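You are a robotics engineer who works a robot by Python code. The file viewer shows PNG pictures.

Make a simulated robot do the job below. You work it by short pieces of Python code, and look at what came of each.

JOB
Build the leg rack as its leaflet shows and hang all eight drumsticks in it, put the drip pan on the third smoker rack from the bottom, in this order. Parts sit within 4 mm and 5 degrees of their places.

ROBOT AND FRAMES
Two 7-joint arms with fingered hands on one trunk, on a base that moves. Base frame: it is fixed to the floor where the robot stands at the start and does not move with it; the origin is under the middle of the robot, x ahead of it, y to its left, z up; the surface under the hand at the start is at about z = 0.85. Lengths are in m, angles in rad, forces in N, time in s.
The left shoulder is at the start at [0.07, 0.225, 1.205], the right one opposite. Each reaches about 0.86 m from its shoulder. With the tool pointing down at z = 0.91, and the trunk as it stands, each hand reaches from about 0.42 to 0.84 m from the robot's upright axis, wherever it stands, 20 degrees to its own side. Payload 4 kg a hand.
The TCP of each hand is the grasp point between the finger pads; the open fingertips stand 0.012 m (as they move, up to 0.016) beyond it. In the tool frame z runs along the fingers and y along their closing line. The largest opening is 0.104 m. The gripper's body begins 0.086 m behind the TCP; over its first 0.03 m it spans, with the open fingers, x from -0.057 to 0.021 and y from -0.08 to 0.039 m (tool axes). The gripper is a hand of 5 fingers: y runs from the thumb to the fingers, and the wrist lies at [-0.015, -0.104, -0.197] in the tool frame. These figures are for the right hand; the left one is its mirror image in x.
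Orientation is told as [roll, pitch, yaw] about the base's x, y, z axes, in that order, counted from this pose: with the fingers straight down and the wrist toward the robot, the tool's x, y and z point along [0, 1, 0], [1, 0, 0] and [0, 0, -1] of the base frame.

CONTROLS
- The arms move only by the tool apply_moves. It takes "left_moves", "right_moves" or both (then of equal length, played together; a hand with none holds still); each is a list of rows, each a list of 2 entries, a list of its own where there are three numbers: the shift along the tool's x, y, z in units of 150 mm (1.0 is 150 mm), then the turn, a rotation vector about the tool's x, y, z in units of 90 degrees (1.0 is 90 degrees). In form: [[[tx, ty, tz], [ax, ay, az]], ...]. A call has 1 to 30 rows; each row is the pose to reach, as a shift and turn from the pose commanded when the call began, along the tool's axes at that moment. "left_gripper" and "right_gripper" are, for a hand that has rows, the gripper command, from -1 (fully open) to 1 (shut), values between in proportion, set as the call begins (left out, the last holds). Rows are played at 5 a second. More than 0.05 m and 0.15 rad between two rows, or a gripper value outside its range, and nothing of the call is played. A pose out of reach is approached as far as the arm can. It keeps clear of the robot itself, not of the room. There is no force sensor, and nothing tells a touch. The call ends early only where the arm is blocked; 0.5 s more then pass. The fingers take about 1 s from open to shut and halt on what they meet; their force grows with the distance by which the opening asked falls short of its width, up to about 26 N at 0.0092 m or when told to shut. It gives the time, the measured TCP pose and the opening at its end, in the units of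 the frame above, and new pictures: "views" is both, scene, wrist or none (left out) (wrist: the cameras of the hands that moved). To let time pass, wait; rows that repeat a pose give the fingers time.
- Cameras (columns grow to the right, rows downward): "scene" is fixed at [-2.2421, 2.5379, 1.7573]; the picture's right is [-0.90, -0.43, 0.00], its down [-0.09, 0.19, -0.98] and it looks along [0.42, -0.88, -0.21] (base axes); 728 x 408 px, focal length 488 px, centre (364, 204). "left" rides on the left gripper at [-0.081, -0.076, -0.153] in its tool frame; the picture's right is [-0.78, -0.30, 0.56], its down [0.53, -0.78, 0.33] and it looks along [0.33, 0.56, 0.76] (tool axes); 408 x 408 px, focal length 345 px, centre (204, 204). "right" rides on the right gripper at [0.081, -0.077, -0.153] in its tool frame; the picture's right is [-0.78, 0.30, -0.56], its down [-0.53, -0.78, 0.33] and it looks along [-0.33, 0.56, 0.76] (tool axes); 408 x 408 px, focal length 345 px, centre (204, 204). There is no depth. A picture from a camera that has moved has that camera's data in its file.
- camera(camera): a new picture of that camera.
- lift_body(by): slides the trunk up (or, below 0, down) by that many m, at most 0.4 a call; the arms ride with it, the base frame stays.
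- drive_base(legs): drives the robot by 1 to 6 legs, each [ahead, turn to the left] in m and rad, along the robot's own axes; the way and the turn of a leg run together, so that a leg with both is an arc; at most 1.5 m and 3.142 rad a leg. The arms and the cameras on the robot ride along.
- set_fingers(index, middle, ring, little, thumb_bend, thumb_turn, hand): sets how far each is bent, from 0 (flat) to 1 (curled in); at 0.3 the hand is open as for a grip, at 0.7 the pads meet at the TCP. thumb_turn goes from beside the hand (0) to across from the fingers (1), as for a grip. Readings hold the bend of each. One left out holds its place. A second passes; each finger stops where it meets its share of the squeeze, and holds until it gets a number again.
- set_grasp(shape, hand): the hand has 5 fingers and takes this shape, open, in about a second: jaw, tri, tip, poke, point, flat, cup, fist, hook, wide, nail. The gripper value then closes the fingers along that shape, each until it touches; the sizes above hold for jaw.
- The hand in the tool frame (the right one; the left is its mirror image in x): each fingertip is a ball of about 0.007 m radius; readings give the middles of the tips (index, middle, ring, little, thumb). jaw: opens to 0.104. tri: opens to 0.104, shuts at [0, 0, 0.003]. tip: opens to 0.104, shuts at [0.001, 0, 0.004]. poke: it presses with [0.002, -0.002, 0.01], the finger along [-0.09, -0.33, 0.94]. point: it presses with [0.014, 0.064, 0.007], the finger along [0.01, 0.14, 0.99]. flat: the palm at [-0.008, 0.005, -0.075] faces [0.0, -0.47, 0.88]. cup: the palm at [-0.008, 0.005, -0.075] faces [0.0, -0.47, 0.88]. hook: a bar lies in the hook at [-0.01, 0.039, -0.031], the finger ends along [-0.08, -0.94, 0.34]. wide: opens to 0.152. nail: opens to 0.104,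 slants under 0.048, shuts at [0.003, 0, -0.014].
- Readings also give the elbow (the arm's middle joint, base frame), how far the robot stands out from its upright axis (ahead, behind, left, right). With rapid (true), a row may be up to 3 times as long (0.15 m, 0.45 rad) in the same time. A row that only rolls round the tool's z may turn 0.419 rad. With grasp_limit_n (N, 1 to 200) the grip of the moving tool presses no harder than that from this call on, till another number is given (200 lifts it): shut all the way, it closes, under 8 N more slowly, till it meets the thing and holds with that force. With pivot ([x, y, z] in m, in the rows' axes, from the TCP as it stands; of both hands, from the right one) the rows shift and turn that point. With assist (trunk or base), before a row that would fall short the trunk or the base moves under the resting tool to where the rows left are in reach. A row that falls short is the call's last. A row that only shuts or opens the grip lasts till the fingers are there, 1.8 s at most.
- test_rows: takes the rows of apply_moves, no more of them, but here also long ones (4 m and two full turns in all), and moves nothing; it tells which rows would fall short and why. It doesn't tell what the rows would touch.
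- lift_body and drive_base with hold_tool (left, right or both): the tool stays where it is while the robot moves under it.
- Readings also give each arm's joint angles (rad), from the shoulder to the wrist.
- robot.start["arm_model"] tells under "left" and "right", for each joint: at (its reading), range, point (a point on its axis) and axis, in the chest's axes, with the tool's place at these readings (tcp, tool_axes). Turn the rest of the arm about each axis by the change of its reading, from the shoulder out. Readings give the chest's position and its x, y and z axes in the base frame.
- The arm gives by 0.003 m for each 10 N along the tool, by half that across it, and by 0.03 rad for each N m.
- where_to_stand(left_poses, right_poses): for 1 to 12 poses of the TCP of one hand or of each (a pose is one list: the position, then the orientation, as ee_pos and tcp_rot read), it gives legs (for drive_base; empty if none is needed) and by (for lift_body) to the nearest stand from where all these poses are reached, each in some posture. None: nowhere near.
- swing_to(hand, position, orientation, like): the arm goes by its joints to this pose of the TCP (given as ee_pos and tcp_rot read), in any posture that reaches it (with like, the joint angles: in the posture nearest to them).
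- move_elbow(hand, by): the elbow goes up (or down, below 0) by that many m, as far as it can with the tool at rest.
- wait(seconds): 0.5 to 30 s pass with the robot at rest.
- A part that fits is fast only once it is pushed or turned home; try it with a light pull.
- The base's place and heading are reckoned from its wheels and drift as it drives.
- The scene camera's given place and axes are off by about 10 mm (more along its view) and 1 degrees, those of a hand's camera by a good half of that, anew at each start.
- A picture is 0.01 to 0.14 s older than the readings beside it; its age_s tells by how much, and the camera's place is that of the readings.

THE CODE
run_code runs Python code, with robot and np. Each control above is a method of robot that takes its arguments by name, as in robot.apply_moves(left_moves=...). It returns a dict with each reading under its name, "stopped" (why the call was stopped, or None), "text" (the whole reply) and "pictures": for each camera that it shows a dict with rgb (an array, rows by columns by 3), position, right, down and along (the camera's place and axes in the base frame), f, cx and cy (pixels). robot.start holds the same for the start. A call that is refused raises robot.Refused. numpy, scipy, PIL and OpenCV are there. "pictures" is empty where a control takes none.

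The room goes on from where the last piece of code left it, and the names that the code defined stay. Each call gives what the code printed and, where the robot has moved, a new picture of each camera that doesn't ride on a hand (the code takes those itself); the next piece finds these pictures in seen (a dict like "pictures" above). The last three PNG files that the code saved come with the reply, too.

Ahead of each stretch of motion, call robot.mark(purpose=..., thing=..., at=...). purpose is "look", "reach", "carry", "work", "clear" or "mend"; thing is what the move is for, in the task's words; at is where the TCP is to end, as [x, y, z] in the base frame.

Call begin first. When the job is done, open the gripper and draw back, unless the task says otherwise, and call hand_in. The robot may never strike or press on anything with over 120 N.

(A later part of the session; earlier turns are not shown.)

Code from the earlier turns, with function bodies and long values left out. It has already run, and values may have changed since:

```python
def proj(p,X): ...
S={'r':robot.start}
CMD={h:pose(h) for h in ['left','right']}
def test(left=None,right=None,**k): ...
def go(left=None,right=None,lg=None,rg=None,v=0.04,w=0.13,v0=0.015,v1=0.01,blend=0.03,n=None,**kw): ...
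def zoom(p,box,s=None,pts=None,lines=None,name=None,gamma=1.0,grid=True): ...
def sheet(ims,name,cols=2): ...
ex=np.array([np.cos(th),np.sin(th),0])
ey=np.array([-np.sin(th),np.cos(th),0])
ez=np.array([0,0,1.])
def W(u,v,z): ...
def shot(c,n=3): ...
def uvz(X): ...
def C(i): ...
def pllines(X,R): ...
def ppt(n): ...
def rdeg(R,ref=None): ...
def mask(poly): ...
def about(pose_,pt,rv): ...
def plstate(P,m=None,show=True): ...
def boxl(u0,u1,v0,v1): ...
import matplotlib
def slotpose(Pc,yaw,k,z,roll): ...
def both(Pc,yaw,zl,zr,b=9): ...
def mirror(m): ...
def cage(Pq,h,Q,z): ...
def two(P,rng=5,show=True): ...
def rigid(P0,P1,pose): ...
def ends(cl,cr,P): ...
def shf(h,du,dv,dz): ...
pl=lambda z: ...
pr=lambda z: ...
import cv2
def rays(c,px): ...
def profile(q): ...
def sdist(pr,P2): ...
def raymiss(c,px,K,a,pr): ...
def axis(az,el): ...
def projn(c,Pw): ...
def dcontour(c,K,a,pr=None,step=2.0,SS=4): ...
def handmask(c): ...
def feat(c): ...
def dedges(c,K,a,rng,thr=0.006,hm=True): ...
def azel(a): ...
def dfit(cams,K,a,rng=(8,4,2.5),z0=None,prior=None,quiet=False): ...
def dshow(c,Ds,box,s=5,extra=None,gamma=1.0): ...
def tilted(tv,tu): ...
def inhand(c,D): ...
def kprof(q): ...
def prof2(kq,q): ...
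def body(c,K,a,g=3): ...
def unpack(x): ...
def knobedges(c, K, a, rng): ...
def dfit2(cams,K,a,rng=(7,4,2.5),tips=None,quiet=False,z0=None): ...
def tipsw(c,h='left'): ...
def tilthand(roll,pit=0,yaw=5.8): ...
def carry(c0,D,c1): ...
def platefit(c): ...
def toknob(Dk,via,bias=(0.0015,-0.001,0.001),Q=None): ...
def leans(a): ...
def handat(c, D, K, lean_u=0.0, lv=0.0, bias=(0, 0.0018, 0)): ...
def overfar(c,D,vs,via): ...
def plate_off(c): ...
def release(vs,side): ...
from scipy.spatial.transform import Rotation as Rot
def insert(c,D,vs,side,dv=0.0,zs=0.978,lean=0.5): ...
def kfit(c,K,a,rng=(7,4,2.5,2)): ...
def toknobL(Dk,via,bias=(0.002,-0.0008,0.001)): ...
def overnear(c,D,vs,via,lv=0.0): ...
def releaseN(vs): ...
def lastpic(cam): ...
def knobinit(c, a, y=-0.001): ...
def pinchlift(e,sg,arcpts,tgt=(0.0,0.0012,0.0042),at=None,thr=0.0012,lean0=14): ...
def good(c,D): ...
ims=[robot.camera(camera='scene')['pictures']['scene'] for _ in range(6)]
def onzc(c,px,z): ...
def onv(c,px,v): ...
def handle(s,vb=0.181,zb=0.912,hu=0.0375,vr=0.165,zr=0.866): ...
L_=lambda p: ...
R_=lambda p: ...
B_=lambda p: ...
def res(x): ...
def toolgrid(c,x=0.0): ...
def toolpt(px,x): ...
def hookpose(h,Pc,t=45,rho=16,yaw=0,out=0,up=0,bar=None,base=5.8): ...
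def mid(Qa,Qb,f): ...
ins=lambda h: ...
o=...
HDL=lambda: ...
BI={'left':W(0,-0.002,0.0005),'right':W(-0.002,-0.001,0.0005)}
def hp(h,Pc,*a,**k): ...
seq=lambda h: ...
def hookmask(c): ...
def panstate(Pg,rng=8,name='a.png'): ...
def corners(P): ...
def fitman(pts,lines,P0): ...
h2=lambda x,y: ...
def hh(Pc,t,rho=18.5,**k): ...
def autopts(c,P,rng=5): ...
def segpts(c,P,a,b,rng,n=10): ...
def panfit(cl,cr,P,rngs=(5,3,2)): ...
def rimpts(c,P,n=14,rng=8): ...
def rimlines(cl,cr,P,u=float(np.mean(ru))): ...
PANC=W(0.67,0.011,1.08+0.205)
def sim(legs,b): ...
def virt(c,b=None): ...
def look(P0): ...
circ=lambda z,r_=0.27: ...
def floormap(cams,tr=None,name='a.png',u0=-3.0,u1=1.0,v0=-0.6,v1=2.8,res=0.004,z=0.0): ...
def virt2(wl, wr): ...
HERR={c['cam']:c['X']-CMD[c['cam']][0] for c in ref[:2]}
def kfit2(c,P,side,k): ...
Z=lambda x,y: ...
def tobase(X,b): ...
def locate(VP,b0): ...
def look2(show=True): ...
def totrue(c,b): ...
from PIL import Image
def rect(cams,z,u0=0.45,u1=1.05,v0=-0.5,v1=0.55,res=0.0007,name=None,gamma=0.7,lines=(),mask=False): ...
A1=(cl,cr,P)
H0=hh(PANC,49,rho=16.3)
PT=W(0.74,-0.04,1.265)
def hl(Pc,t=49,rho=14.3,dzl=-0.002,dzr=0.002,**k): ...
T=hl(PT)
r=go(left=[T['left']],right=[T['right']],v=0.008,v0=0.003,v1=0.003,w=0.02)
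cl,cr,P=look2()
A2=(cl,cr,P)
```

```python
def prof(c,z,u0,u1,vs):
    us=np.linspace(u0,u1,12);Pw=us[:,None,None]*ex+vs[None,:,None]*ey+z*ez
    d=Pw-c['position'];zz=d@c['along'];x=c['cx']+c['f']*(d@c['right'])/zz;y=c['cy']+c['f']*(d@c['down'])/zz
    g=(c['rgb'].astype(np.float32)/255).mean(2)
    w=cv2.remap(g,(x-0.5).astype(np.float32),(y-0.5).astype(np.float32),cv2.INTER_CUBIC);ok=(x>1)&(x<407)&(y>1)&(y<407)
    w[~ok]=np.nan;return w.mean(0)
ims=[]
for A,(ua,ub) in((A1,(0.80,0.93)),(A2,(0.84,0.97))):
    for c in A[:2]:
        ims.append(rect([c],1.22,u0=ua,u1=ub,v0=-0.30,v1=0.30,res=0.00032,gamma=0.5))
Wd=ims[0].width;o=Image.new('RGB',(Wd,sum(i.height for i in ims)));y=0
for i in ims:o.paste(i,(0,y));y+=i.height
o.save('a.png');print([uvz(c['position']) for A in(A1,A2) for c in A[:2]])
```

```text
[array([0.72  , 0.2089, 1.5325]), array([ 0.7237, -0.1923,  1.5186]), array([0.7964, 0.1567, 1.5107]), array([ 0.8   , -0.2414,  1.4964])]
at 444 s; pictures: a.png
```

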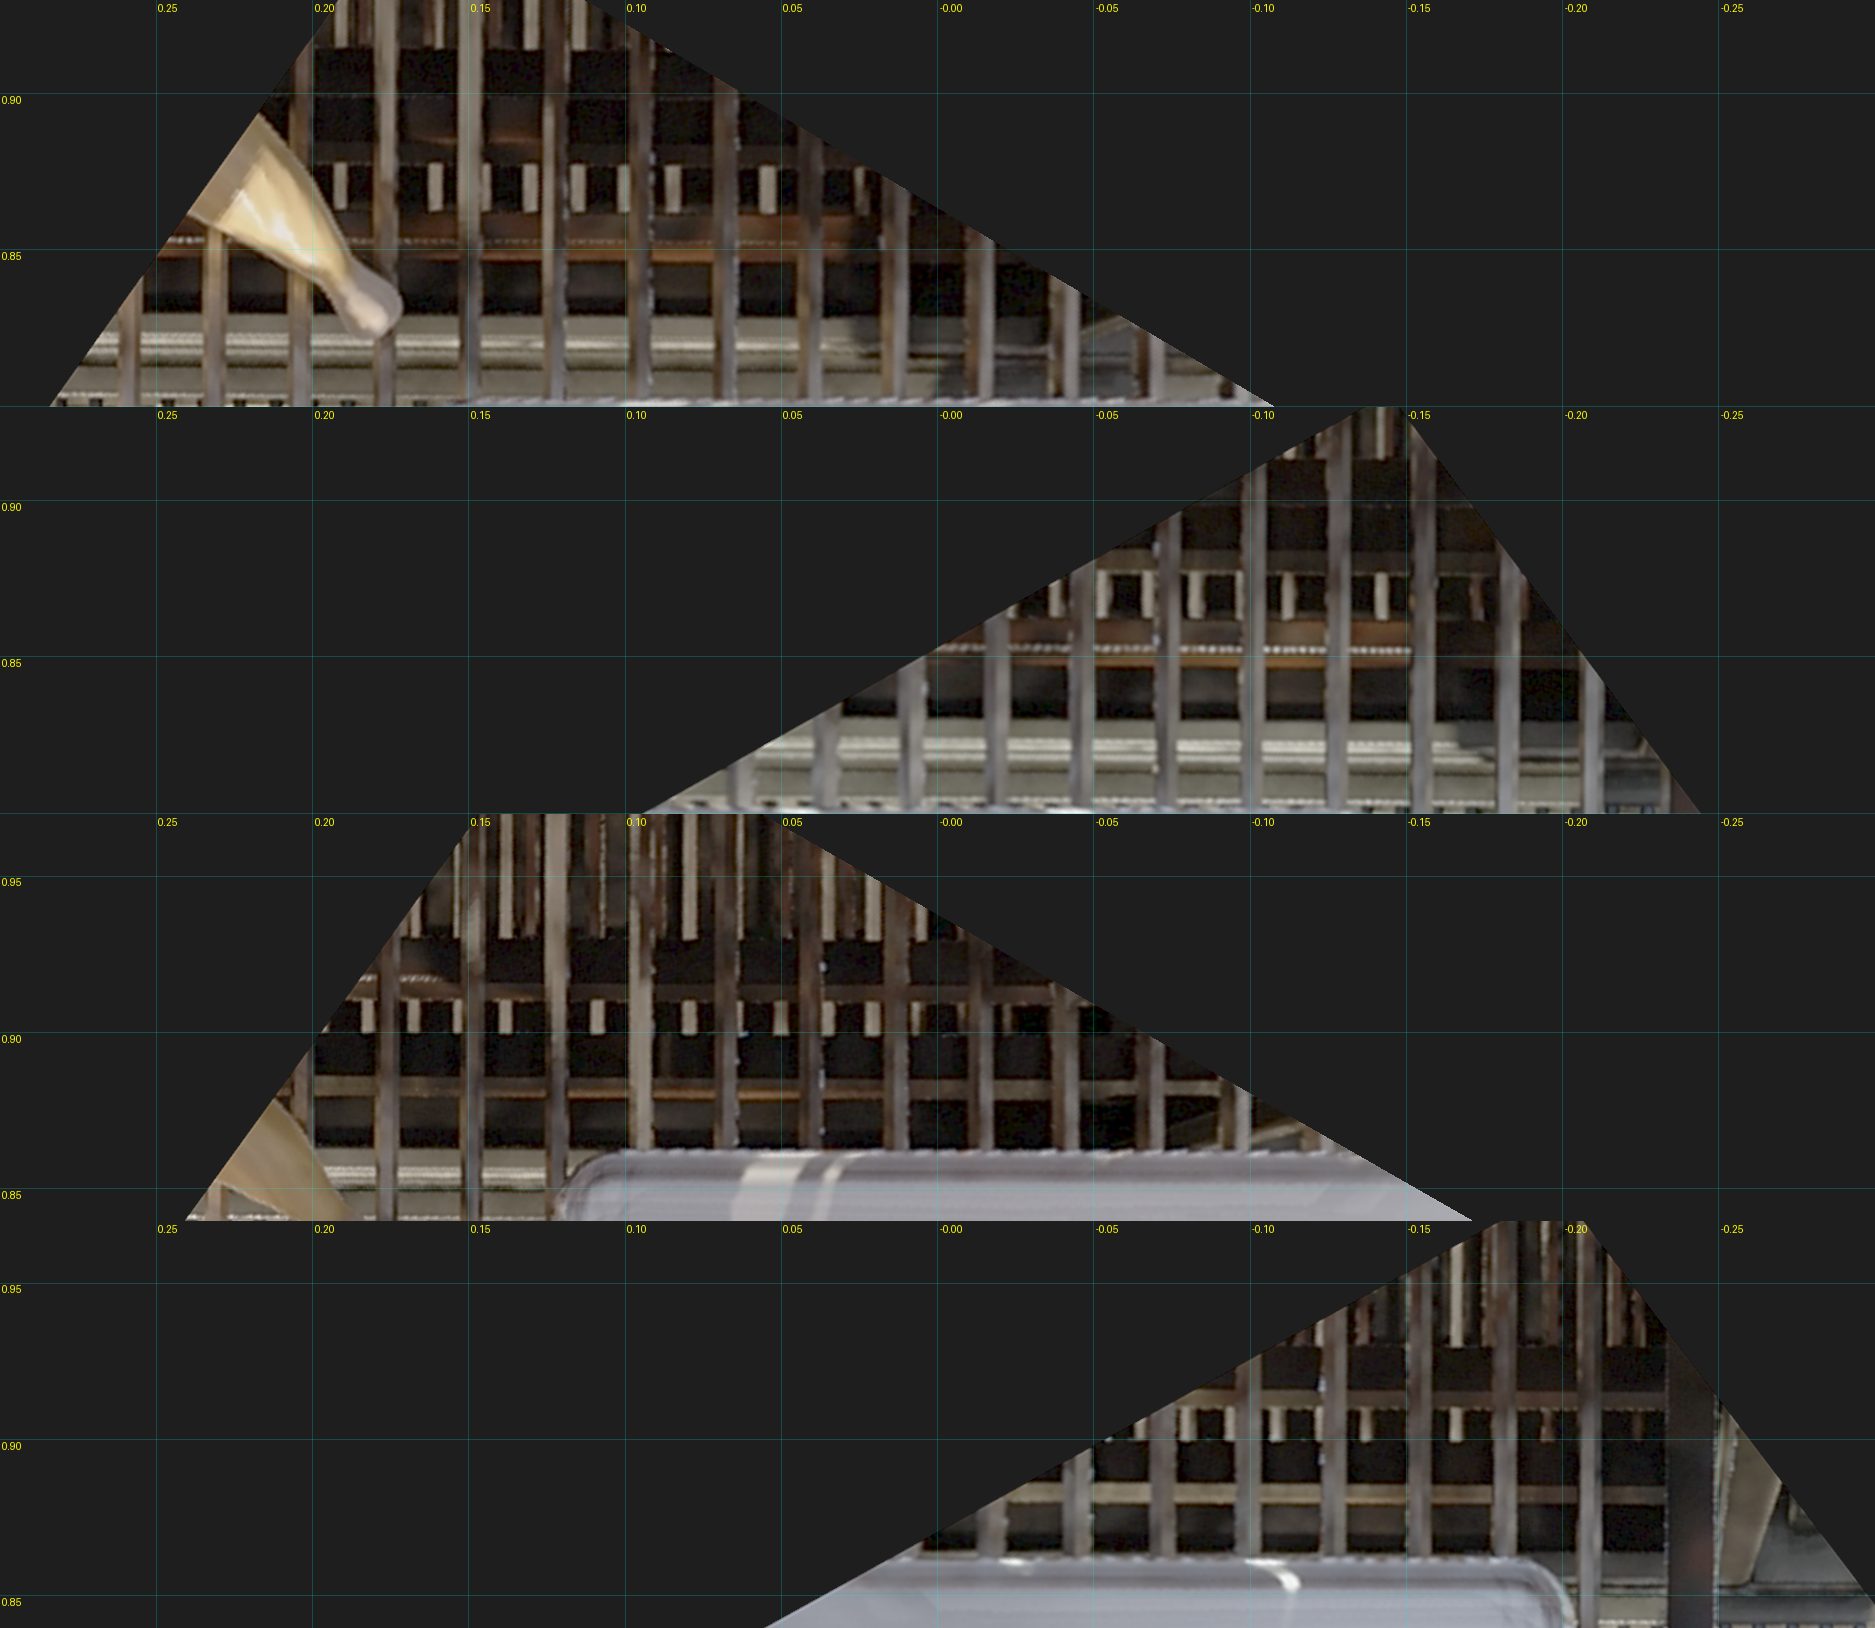

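```python
PT2=W(0.748,-0.04,1.231);T=hl(PT2)
r=go(left=[T['left']],right=[T['right']],v=0.006,v0=0.003,v1=0.002,w=0.02)
S['P']=(S['P'][0]+PT2-PT,S['P'][1])
cl,cr,P=look2();A3=(cl,cr,P)
ims=[]
for A,(ua,ub) in((A2,(0.84,0.97)),(A3,(0.84,0.97))):
    for c in A[:2]:
        ims.append(rect([c],1.217,u0=ua,u1=ub,v0=-0.30,v1=0.30,res=0.00032,gamma=0.5))
Wd=ims[0].width;o=Image.new('RGB',(Wd,sum(i.height for i in ims)));y=0
for i in ims:o.paste(i,(0,y));y+=i.height
o.save('b.png');print([uvz(c['position']) for A in(A2,A3) for c in A[:2]])
```

```text
left t=445.7 [-2.0859  0.2769  1.2959] err mm [-2839.1   105.1     1.7] deg [ -1.5  -0.8 -82.9] w 0.0307 q [ 1.34  0.43 -0.95  1.33  1.19 -1.65  2.29] elb [-1.89  0.63  1.36]
right t=445.7 [-2.3491  0.2234  1.2935] err mm [-3127.8   323.     -4.7] deg [  2.5  -0.1 -82.7] w 0.0301 q [ 1.56  0.72 -1.34  1.33 -1.57  1.46 -0.98] elb [-2.66  0.49  1.43]
plate [ 0.7458 -0.0399  1.3432] [ 1.22 -0.46 -0.06] res 0.62
t 445.7 stopped None [-2.3172, 0.908, -1.339] hands [([0.6, -1.0, 1.4], [-0.7, -1.4, 0.7]), ([-0.4, 3.1, -4.4], [1.9, 1.3, 1.0])] knobs [0.0318 0.0941] [ 0.0268 -0.0961]
[array([0.7964, 0.1567, 1.5107]), array([ 0.8   , -0.2414,  1.4964]), array([0.8043, 0.1571, 1.4767]), array([ 0.8088, -0.2411,  1.4615])]
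at 446 s; pictures: scene, a.png, b.png
```

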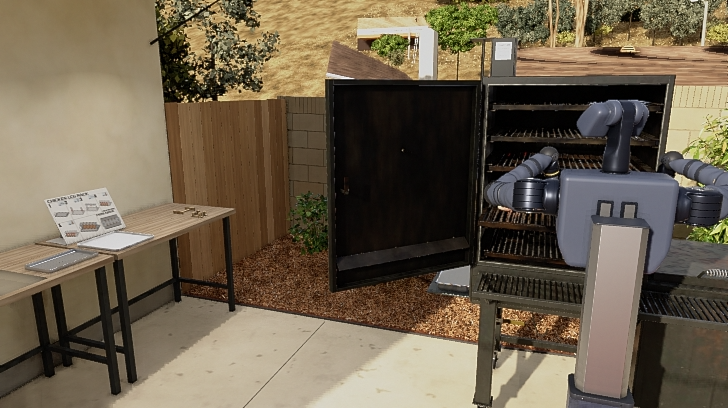

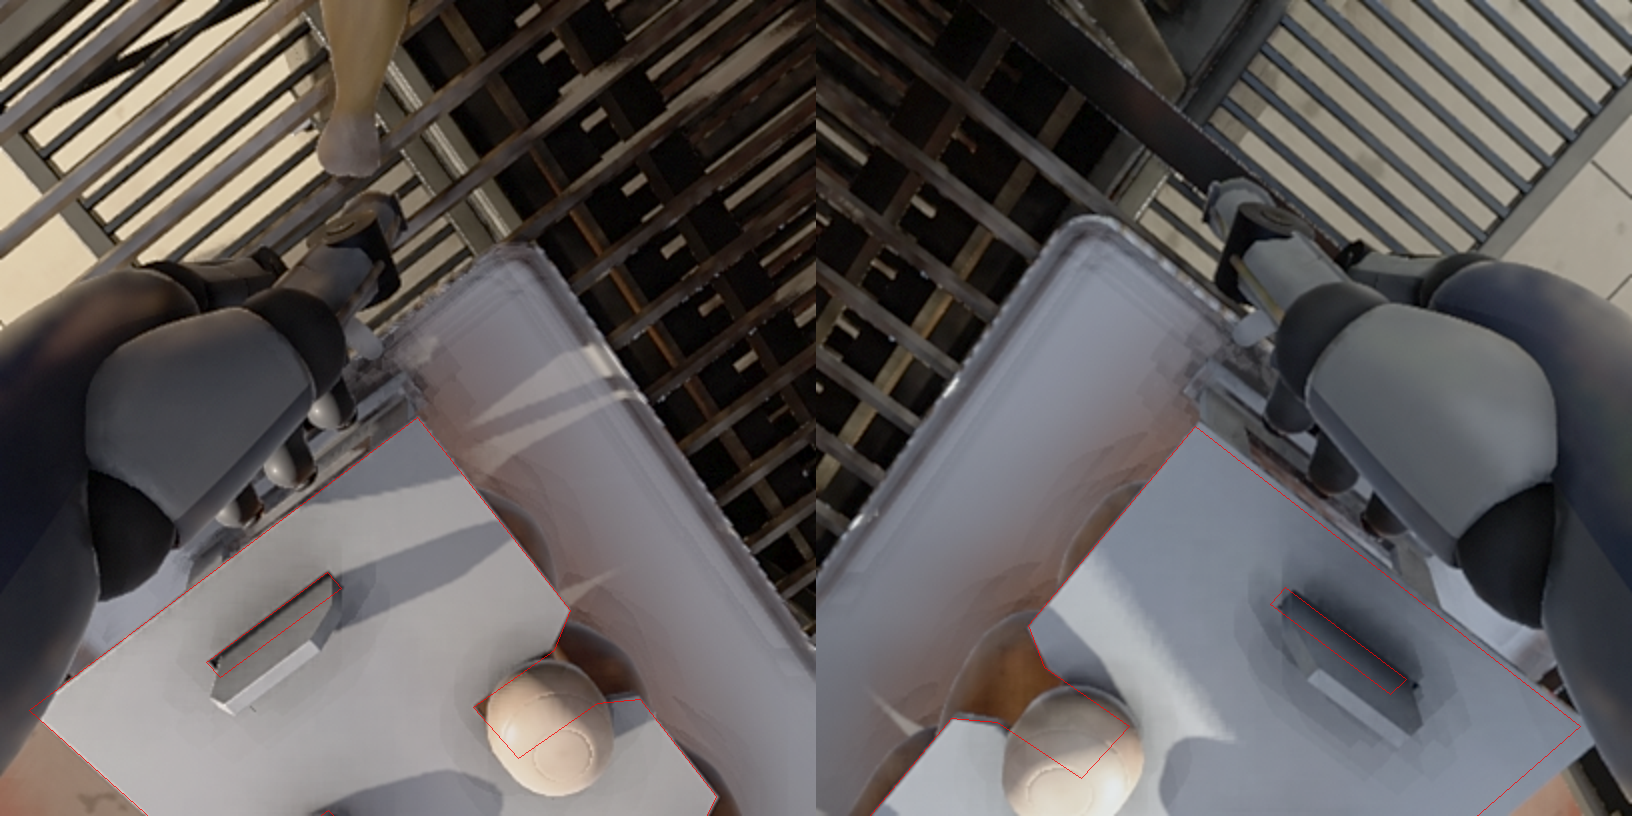

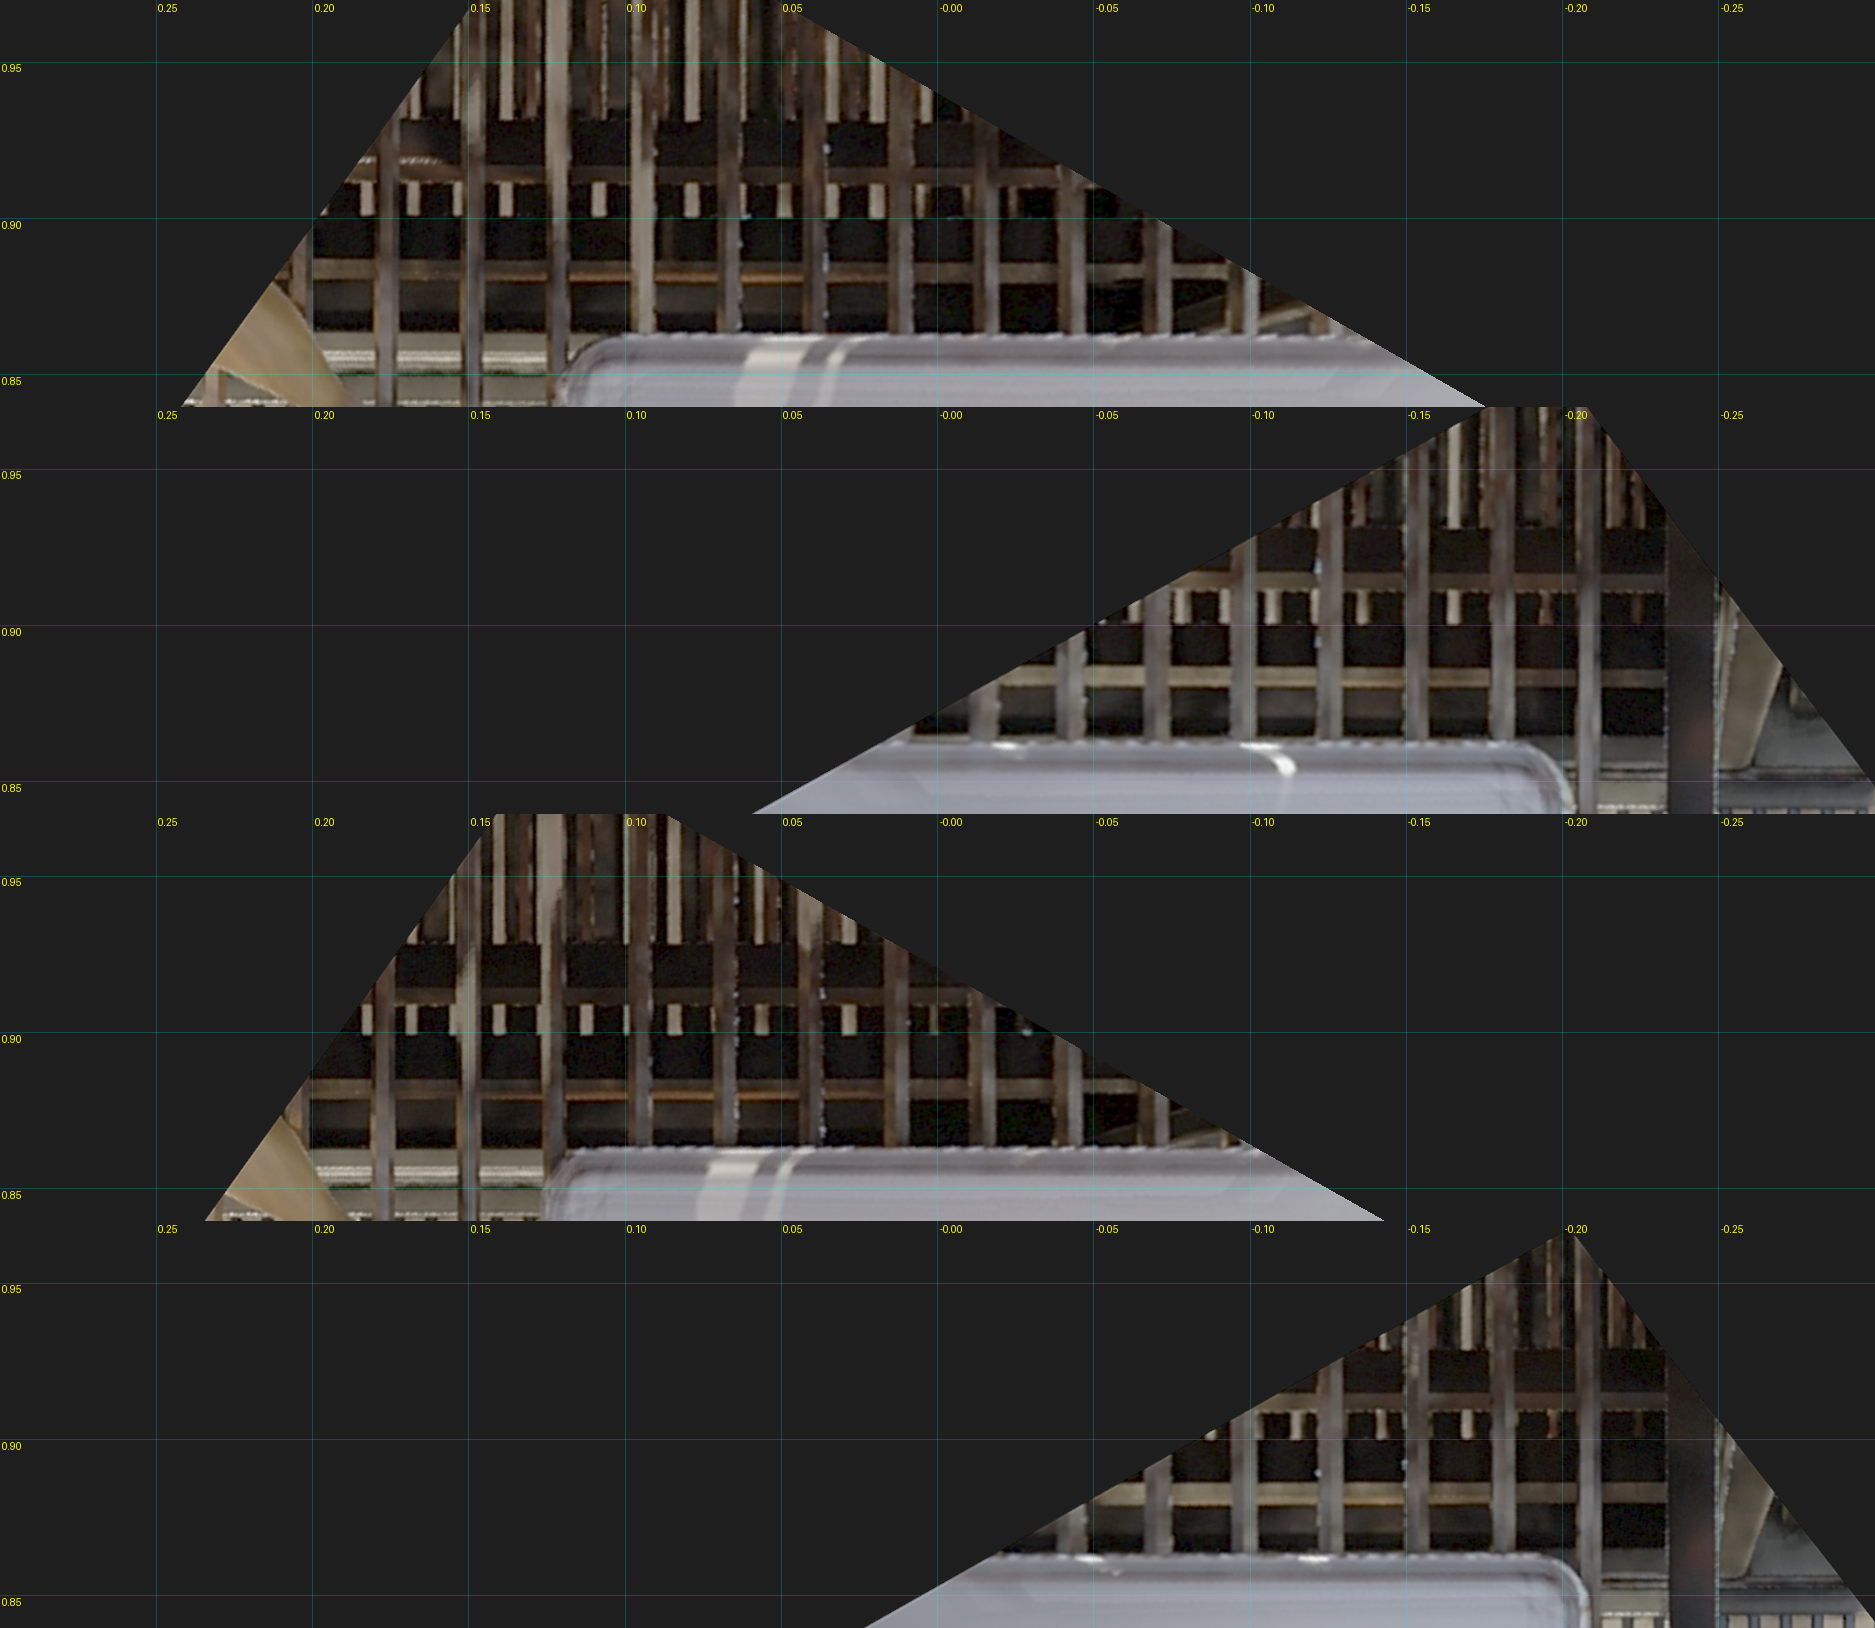

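```python
PT3=W(0.748,-0.04,1.2205);T=hl(PT3,rho=14.8,up=-0.007,dzr=0.003)
r=go(left=[T['left']],right=[T['right']],v=0.003,v0=0.002,v1=0.002,w=0.02)
S['P']=(A2[2][0]+PT3-PT-0.001*ez,A2[2][1])
cl,cr,P=look2();A4=(cl,cr,P)
for c in(cl,cr):
    h=c['cam'];print(h,r[h+'_bend'],[np.round(uvz(c['X']+c['Q']@np.array(t)-PT3),3).tolist() for t in r[h+'_fingertips']])
```

```text
left t=447.3 [-2.086   0.2783  1.2823] err mm [-2839.1   106.5     5.4] deg [ -1.6  -0.9 -82.8] w 0.0302 q [ 1.31  0.43 -0.96  1.34  1.17 -1.63  2.28] elb [-1.9   0.63  1.36]
right t=447.3 [-2.348   0.2239  1.282 ] err mm [-3126.7   323.5     0.1] deg [  2.2   0.2 -82.5] w 0.0299 q [ 1.53  0.72 -1.35  1.34 -1.58  1.43 -0.98] elb [-2.66  0.49  1.43]
plate [ 0.7463 -0.0411  1.3346] [-0.04 -0.55  0.1 ] res 0.66
t 447.3 stopped None [-2.3172, 0.9079, -1.339] hands [([0.6, -1.9, 6.0], [-0.7, -1.5, 0.8]), ([-0.4, 4.0, 0.5], [1.5, 1.3, 1.1])] knobs [0.0316 0.0948] [ 0.0276 -0.0973]
left [0.7, 0.74, 0.74, 0.73, 0.8, 0.13] [[0.028, 0.167, 0.057], [0.01, 0.162, 0.059], [-0.009, 0.162, 0.059], [-0.029, 0.169, 0.06], [0.066, 0.197, 0.066]]
right [0.71, 0.74, 0.74, 0.73, 0.78, 0.14] [[0.026, -0.167, 0.058], [0.007, -0.163, 0.059], [-0.012, -0.164, 0.061], [-0.03, -0.172, 0.06], [0.066, -0.197, 0.062]]
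at 447 s; pictures: scene, a.png
```

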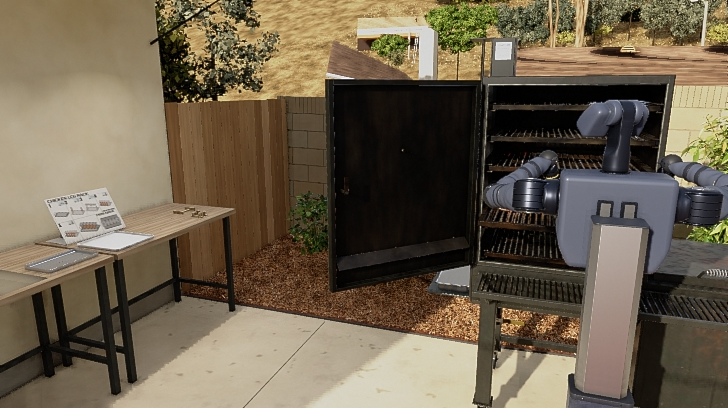

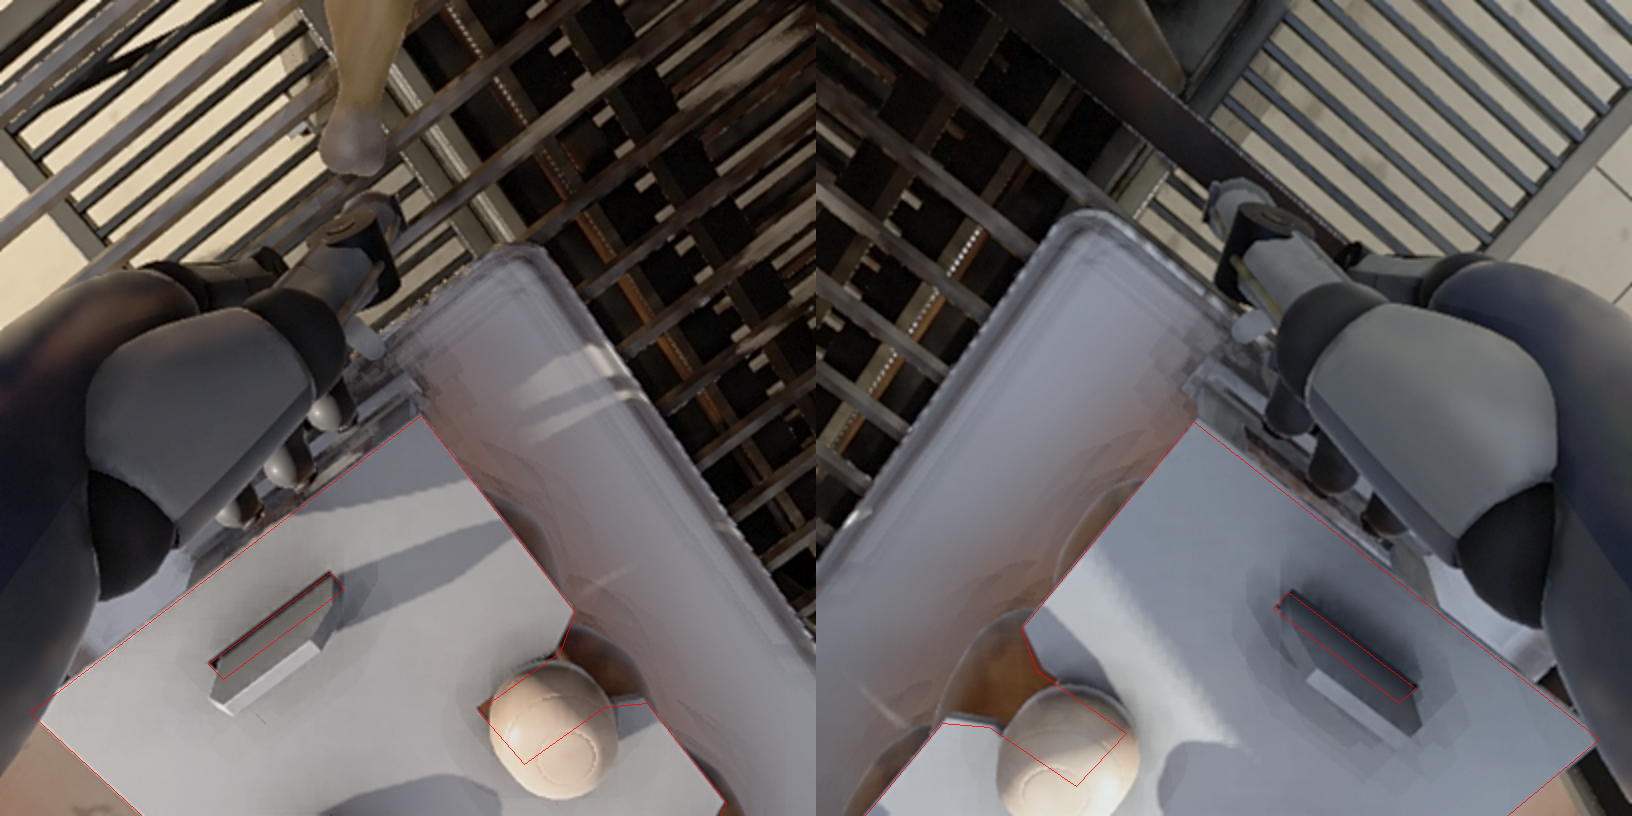

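```python
PF=W(0.7475,-0.0405,1.2205)
def hq(h,t,out,up,du=0,rho=15):
    X,Q=hp(h,PF+du*ex,t,rho,out=out,up=up);return (X+(-0.002 if h=='left' else 0.003)*ez,Q)
REL=[(45,0.003,-0.008),(39,0.028,-0.008),(38,0.036,0.028),(38,0.06,0.075,-0.03),(35,0.075,0.12,-0.20)]
for k in REL:
    X,Q=hq('left',*k)
    print(k,'tcp',np.round(uvz(X),3),'thumb bounds',[np.round(uvz(X+Q@np.array(p)),3).tolist() for p in([-0.05,0.05,-0.042],[-0.05,0.067,-0.03],[-0.05,0.067,-0.015])],'wrist',np.round(uvz(X+Q@np.array([0.015,-0.104,-0.197])),3))
# knob of the chicken piece by triangulation
def tri2(obs):
    A=np.zeros((3,3));b=np.zeros(3)
    for c,p in obs:
        d=rays(c,np.array(p,float))[0];d=d/np.linalg.norm(d);M=np.eye(3)-np.outer(d,d);A+=M;b+=M@c['position']
    return np.linalg.solve(A,b)
print('knob',uvz(tri2([(A1[0],(281,80)),(A2[0],(185,73)),(A4[0],(176,73))])))
print(test([hq('left',*k) for k in REL],[hq('right',*k) for k in REL]))
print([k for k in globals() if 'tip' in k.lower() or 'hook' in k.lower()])
```

```text
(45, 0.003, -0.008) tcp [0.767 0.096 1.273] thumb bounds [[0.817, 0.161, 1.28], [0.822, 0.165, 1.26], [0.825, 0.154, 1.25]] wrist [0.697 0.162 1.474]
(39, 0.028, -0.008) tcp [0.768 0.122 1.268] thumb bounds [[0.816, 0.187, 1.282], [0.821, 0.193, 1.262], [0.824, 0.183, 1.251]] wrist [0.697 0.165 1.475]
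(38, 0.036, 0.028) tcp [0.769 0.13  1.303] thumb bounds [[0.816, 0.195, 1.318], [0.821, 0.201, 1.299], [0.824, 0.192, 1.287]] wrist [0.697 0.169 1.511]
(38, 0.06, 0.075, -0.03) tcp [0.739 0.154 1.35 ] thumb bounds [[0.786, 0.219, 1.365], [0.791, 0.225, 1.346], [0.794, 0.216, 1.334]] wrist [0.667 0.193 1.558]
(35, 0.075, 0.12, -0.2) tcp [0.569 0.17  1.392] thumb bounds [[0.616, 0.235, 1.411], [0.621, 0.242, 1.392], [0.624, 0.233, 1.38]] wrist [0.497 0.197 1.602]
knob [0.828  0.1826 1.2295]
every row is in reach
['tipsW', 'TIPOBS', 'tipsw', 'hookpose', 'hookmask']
at 447 s; pictures: scene
```

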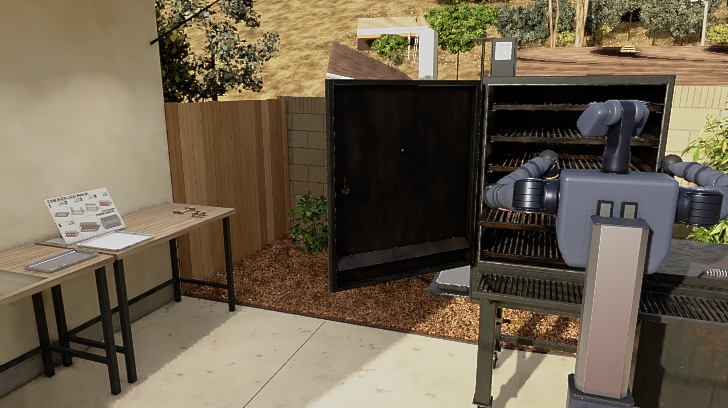

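```python
robot.mark(purpose='clear',thing='drip pan handles',at=[-2.06,0.28,1.27])
k0=(46,0.003,-0.008)
r=go(left=[hq('left',*k0)],right=[hq('right',*k0)],lg=-1,rg=-1,n=4,v=0.004,v0=0.002,v1=0.002,w=0.03)
print(r['left_bend'],r['left_fingertips'],r['right_bend'])
X,Q=hq('left',39,0.030,-0.008);th=uvz(X+Q@np.array(r['left_fingertips'][4]));print('thumb then',th)
if th[2]>1.255 and not r['stopped']:
    k1=(39,0.031,-0.007)
    r=go(left=[hq('left',*k1)],right=[hq('right',*k1)],v=0.008,v0=0.003,v1=0.004,w=0.04)
wl,wr=C(shot('left')),C(shot('right'))
TV=virt2(wl,wr)[2]
def virtT(c,T=None):
    R,t=T or TV;o=dict(c)
    for k in('position','X'):o[k]=R@c[k]+t
    for k in('right','down','along','Q'):o[k]=R@c[k]
    return o
cl,cr=virtT(wl),virtT(wr);P=panfit(cl,cr,S['P'],rngs=(8,5,3,2));S['P']=P
for c in(cl,cr):
    h=c['cam'];print(h,r[h+'_bend'],[np.round(uvz(c['X']+c['Q']@np.array(t)-P[0])+[0,0,0.114],3).tolist() for t in r[h+'_fingertips']])
sheet([zoom(c,(0,0,408,408),2,grid=False,lines=list(pllines(*P)),gamma=0.7) for c in(cl,cr)],'a.png',2)
```

```text
left t=449.3 [-2.085   0.276   1.2754] err mm [-2838.1   102.7     1.9] deg [ -1.8  -0.9 -82.8] w 0.0398 q [ 1.32  0.42 -0.98  1.33  1.13 -1.64  2.3 ] elb [-1.9   0.62  1.36]
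right t=449.3 [-2.3487  0.2237  1.2751] err mm [-3127.8   325.8    -3.4] deg [  2.6  -0.7 -82.7] w 0.0401 q [ 1.53  0.72 -1.36  1.35 -1.62  1.43 -0.95] elb [-2.66  0.49  1.42]
[0.59, 0.53, 0.58, 0.67, 0.76, 0.14] [[-0.0082, 0.0328, -0.0155], [0.0099, 0.0365, -0.0109], [0.0283, 0.0312, -0.0157], [0.047, 0.0217, -0.0311], [-0.0483, 0.0487, -0.0401]] [0.59, 0.53, 0.58, 0.67, 0.34, 0.13]
thumb then [0.8148 0.187  1.2807]
left t=450.6 [-2.0571  0.2817  1.2711] err mm [-2808.8    79.8     2.4] deg [ -1.9  -1.1 -82.5] w 0.0398 q [ 1.35  0.44 -1.04  1.34  1.09 -1.69  2.31] elb [-1.89  0.63  1.37]
right t=450.6 [-2.3772  0.2165  1.2703] err mm [-3160.7   346.9    -3.4] deg [  2.6  -0.8 -82.7] w 0.0401 q [ 1.57  0.72 -1.41  1.35 -1.69  1.48 -0.94] elb [-2.66  0.49  1.43]
plate [ 0.7457 -0.0418  1.3325] [-0.46 -1.03  0.05] res 0.46
left [0.59, 0.53, 0.58, 0.67, 0.76, 0.14] [[0.033, 0.199, 0.046], [0.017, 0.199, 0.035], [-0.002, 0.197, 0.037], [-0.026, 0.199, 0.048], [0.068, 0.228, 0.066]]
right [0.59, 0.53, 0.58, 0.67, 0.34, 0.13] [[0.03, -0.198, 0.043], [0.015, -0.196, 0.033], [-0.005, -0.195, 0.035], [-0.028, -0.198, 0.049], [0.069, -0.227, 0.063]]
at 451 s; pictures: scene, a.png
```

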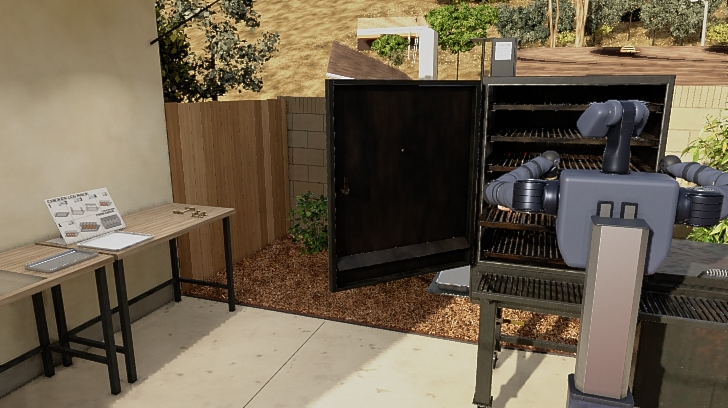

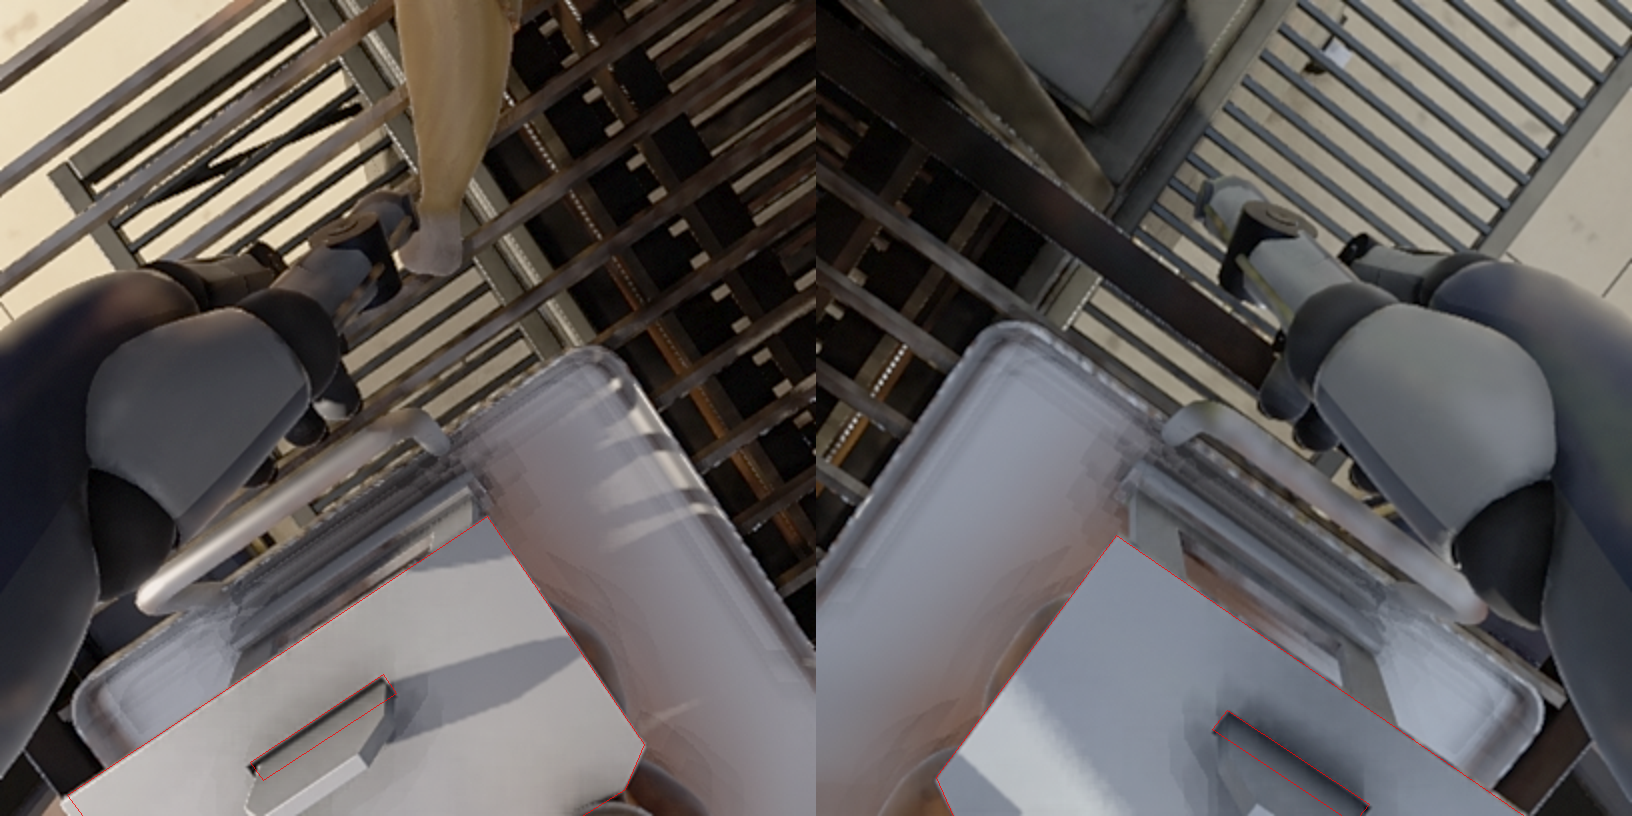

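```python
def camat(c,X,Q):
    M=Q@c['Q'].T;o=dict(c);o['position']=X+M@(c['position']-c['X'])
    for k in('right','down','along'):o[k]=M@c[k]
    o['X']=X;o['Q']=Q;return o
pts=[PF+W(a,b,z) for a,b,z in[(0.11,0.17,0.03),(0.11,-0.17,0.03),(-0.11,0.17,0.03),(-0.11,-0.17,0.03),(-0.03,0.096,0.125),(-0.03,-0.096,0.125),(0.03,0.096,0.125),(0.03,-0.096,0.125)]]
for k in[(45,0.06,0.10,-0.26,40),(50,0.05,0.06,-0.28,40),(45,0.05,0.03,-0.30,40),(45,0.05,0.05,-0.30,30),(40,0.06,0.08,-0.28,30)]:
    X,Q=hq('left',*k);c=camat(cl,X,Q)
    print(k,np.round(uvz(X),3),'cam',np.round(uvz(c['position']),3),np.round(proj(c,np.array(pts))).astype(int).tolist())
    way=[(38,0.046,0.02),(38,0.06,0.06,-0.04,17),k]
    print(test([hq('left',*w) for w in way],[hq('right',*w) for w in way]))
```

```text
(45, 0.06, 0.1, -0.26, 40) [0.504 0.153 1.389] cam [0.461 0.202 1.573] [[365, 87], [492, 284], [253, 188], [415, 409], [407, 185], [505, 335], [437, 149], [527, 293]]
left hand would fall short: row 3 (row 3: joint 4 at its end (1 is at the shoulder); short by 0.029 m and 0.052 rad; the last pose is in reach with the trunk moved by -0.1 m; with assist the robot looks for a place from which the rows are in reach)
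(50, 0.05, 0.06, -0.28, 40) [0.481 0.143 1.352] cam [0.442 0.207 1.532] [[383, 39], [502, 244], [272, 148], [432, 370], [441, 138], [530, 293], [470, 100], [551, 250]]
left hand would fall short: row 3 (row 3: joint 4 at its end (1 is at the shoulder); short by 0.054 m and 0.087 rad; the last pose is in reach with the trunk moved by -0.15 m; with assist the robot looks for a place from which the rows are in reach)
right hand would fall short: row 3 (row 3: joint 4 at its end (1 is at the shoulder); short by 0.033 m and 0.052 rad; the last pose is in reach with the trunk moved by -0.1 m; with assist the robot looks for a place from which the rows are in reach)
(45, 0.05, 0.03, -0.3, 40) [0.464 0.143 1.319] cam [0.421 0.192 1.503] [[429, 37], [563, 263], [313, 143], [490, 401], [507, 130], [613, 312], [536, 92], [633, 265]]
left hand would fall short: row 3 (row 3: joint 4 at its end (1 is at the shoulder); short by 0.074 m and 0.122 rad; the last pose is in reach with the trunk moved by -0.2 m; with assist the robot looks for a place from which the rows are in reach)
right hand would fall short: row 3 (row 3: joint 4 at its end (1 is at the shoulder); short by 0.061 m and 0.105 rad; the last pose is in reach with the trunk moved by -0.15 m; with assist the robot looks for a place from which the rows are in reach)
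(45, 0.05, 0.05, -0.3, 30) [0.466 0.143 1.336] cam [0.455 0.192 1.525] [[482, 5], [625, 261], [330, 132], [510, 398], [548, 124], [660, 325], [596, 77], [699, 275]]
left hand would fall short: row 3 (row 3: joint 4 at its end (1 is at the shoulder); short by 0.046 m and 0.052 rad; the last pose is in reach with the trunk moved by -0.1 m; with assist the robot looks for a place from which the rows are in reach)
right hand would fall short: row 3 (row 3: joint 4 at its end (1 is at the shoulder); short by 0.028 m and 0.035 rad; the last pose is in reach with the trunk moved by -0.1 m; with assist the robot looks for a place from which the rows are in reach)
(40, 0.06, 0.08, -0.28, 30) [0.488 0.154 1.362] cam [0.476 0.188 1.554] [[462, 56], [622, 305], [313, 172], [500, 443], [510, 173], [640, 373], [558, 130], [681, 323]]
left hand would fall short: row 3 (row 3: joint 4, 7 at its end (1 is at the shoulder); short by 0.019 m and 0.017 rad; the last pose is in reach with the trunk moved by -0.05 m; with assist the robot looks for a place from which the rows are in reach)
at 451 s; pictures: scene
```

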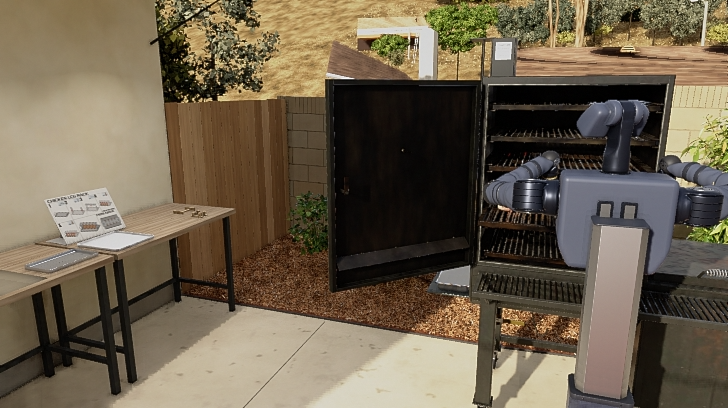

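```python
for k in[(55,0.08,0.16,-0.16,35),(60,0.08,0.15,-0.17,40),(55,0.08,0.18,-0.18,40),(60,0.09,0.15,-0.15,35),(55,0.10,0.17,-0.17,42)]:
    X,Q=hq('left',*k);c=camat(cl,X,Q);Xr,Qr=hq('right',*k);c2=camat(cr,Xr,Qr)
    print(k,np.round(uvz(X),3),'cam',np.round(uvz(c['position']),3),np.round(proj(c,np.array(pts))).astype(int).tolist(),'\n   ',np.round(proj(c2,np.array(pts))).astype(int).tolist())
    way=[(38,0.046,0.02),(41,0.06,0.07,-0.03,18),k]
    print(test([hq('left',*w) for w in way],[hq('right',*w) for w in way]))
```

```text
(55, 0.08, 0.16, -0.16, 35) [0.6   0.174 1.454] cam [0.58  0.251 1.632] [[292, 108], [407, 276], [176, 226], [327, 387], [305, 232], [390, 342], [339, 192], [417, 304]] 
    [[-3, 277], [111, 108], [77, 389], [228, 227], [12, 344], [97, 233], [-14, 306], [63, 193]]
every row is in reach
(60, 0.08, 0.15, -0.17, 40) [0.586 0.174 1.448] cam [0.555 0.265 1.619] [[271, 95], [380, 252], [167, 217], [315, 364], [296, 214], [375, 314], [324, 174], [396, 276]] 
    [[24, 253], [133, 95], [89, 365], [238, 218], [28, 315], [107, 215], [8, 278], [79, 175]]
every row is in reach
(55, 0.08, 0.18, -0.18, 40) [0.579 0.174 1.475] cam [0.543 0.251 1.651] [[274, 114], [383, 269], [171, 223], [316, 378], [292, 222], [372, 325], [320, 186], [394, 290]] 
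    [[21, 270], [130, 114], [89, 379], [234, 224], [31, 327], [112, 223], [9, 291], [83, 187]]
every row is in reach
(60, 0.09, 0.15, -0.15, 35) [0.608 0.184 1.448] cam [0.591 0.275 1.62 ] [[285, 100], [394, 261], [171, 226], [319, 371], [302, 231], [382, 330], [334, 189], [406, 292]] 
    [[9, 262], [119, 99], [85, 372], [233, 227], [21, 331], [101, 232], [-3, 293], [68, 190]]
every row is in reach
(55, 0.1, 0.17, -0.17, 42) [0.588 0.194 1.466] cam [0.546 0.271 1.64 ] [[275, 132], [384, 284], [175, 244], [320, 397], [298, 243], [378, 345], [324, 206], [398, 307]] 
    [[20, 285], [129, 132], [84, 399], [230, 246], [25, 347], [106, 245], [5, 309], [79, 207]]
every row is in reach
at 451 s; pictures: scene
```

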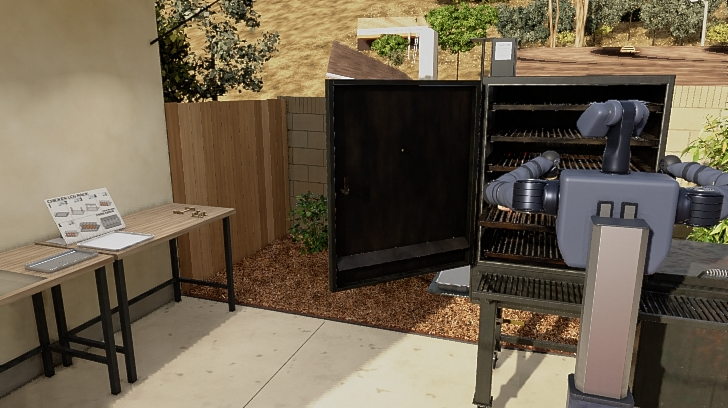

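```python
way=[(38,0.047,0.018),(41,0.06,0.07,-0.03,18),(55,0.08,0.18,-0.18,40)]
R_,t_=TV;Xe=R_.T@(hq('left',*way[-1])[0]-t_)
robot.mark(purpose='clear',thing='drip pan on the third smoker rack',at=np.round(Xe,3).tolist())
r=go(left=[hq('left',*w) for w in way],right=[hq('right',*w) for w in way],v=0.03,w=0.08,v0=0.008,v1=0.008,blend=0.015)
wl,wr=C(shot('left')),C(shot('right'));cl,cr=virtT(wl),virtT(wr);A5=(cl,cr)
P=panfit(cl,cr,S['P'],rngs=(6,4,3,2))
print(r['stopped'],r['robot x, y, heading'])
sheet([zoom(c,(0,0,408,408),2,grid=False,gamma=0.7) for c in(cl,cr)],'a.png',2)
sheet([zoom(cl,(158,90,408,408),4,grid=False,gamma=0.7,lines=list(pllines(*P))),zoom(cr,(0,90,250,408),4,grid=False,gamma=0.7,lines=list(pllines(*P)))],'b.png',2)
```

```text
left t=453.6 [-2.0505  0.4849  1.4686] err mm [-2608.5   253.7    -6.6] deg [ -1.7  -0.9 -82.4] w 0.0398 q [ 1.35  0.96 -0.57  2.23  1.44 -1.7   2.57] elb [-1.78  0.76  1.4 ]
right t=453.6 [-2.4724  0.3848  1.4757] err mm [-3072.    582.9    -4.5] deg [  2.6  -0.3 -82.8] w 0.0401 q [ 1.76  1.41 -1.09  2.08 -1.37  1.39 -0.92] elb [-2.82  0.65  1.45]
plate [ 0.7497 -0.0401  1.3255] [-0.47 -4.46  0.02] res 0.97
None [-2.3172, 0.908, -1.339]
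at 454 s; pictures: scene, a.png, b.png
```

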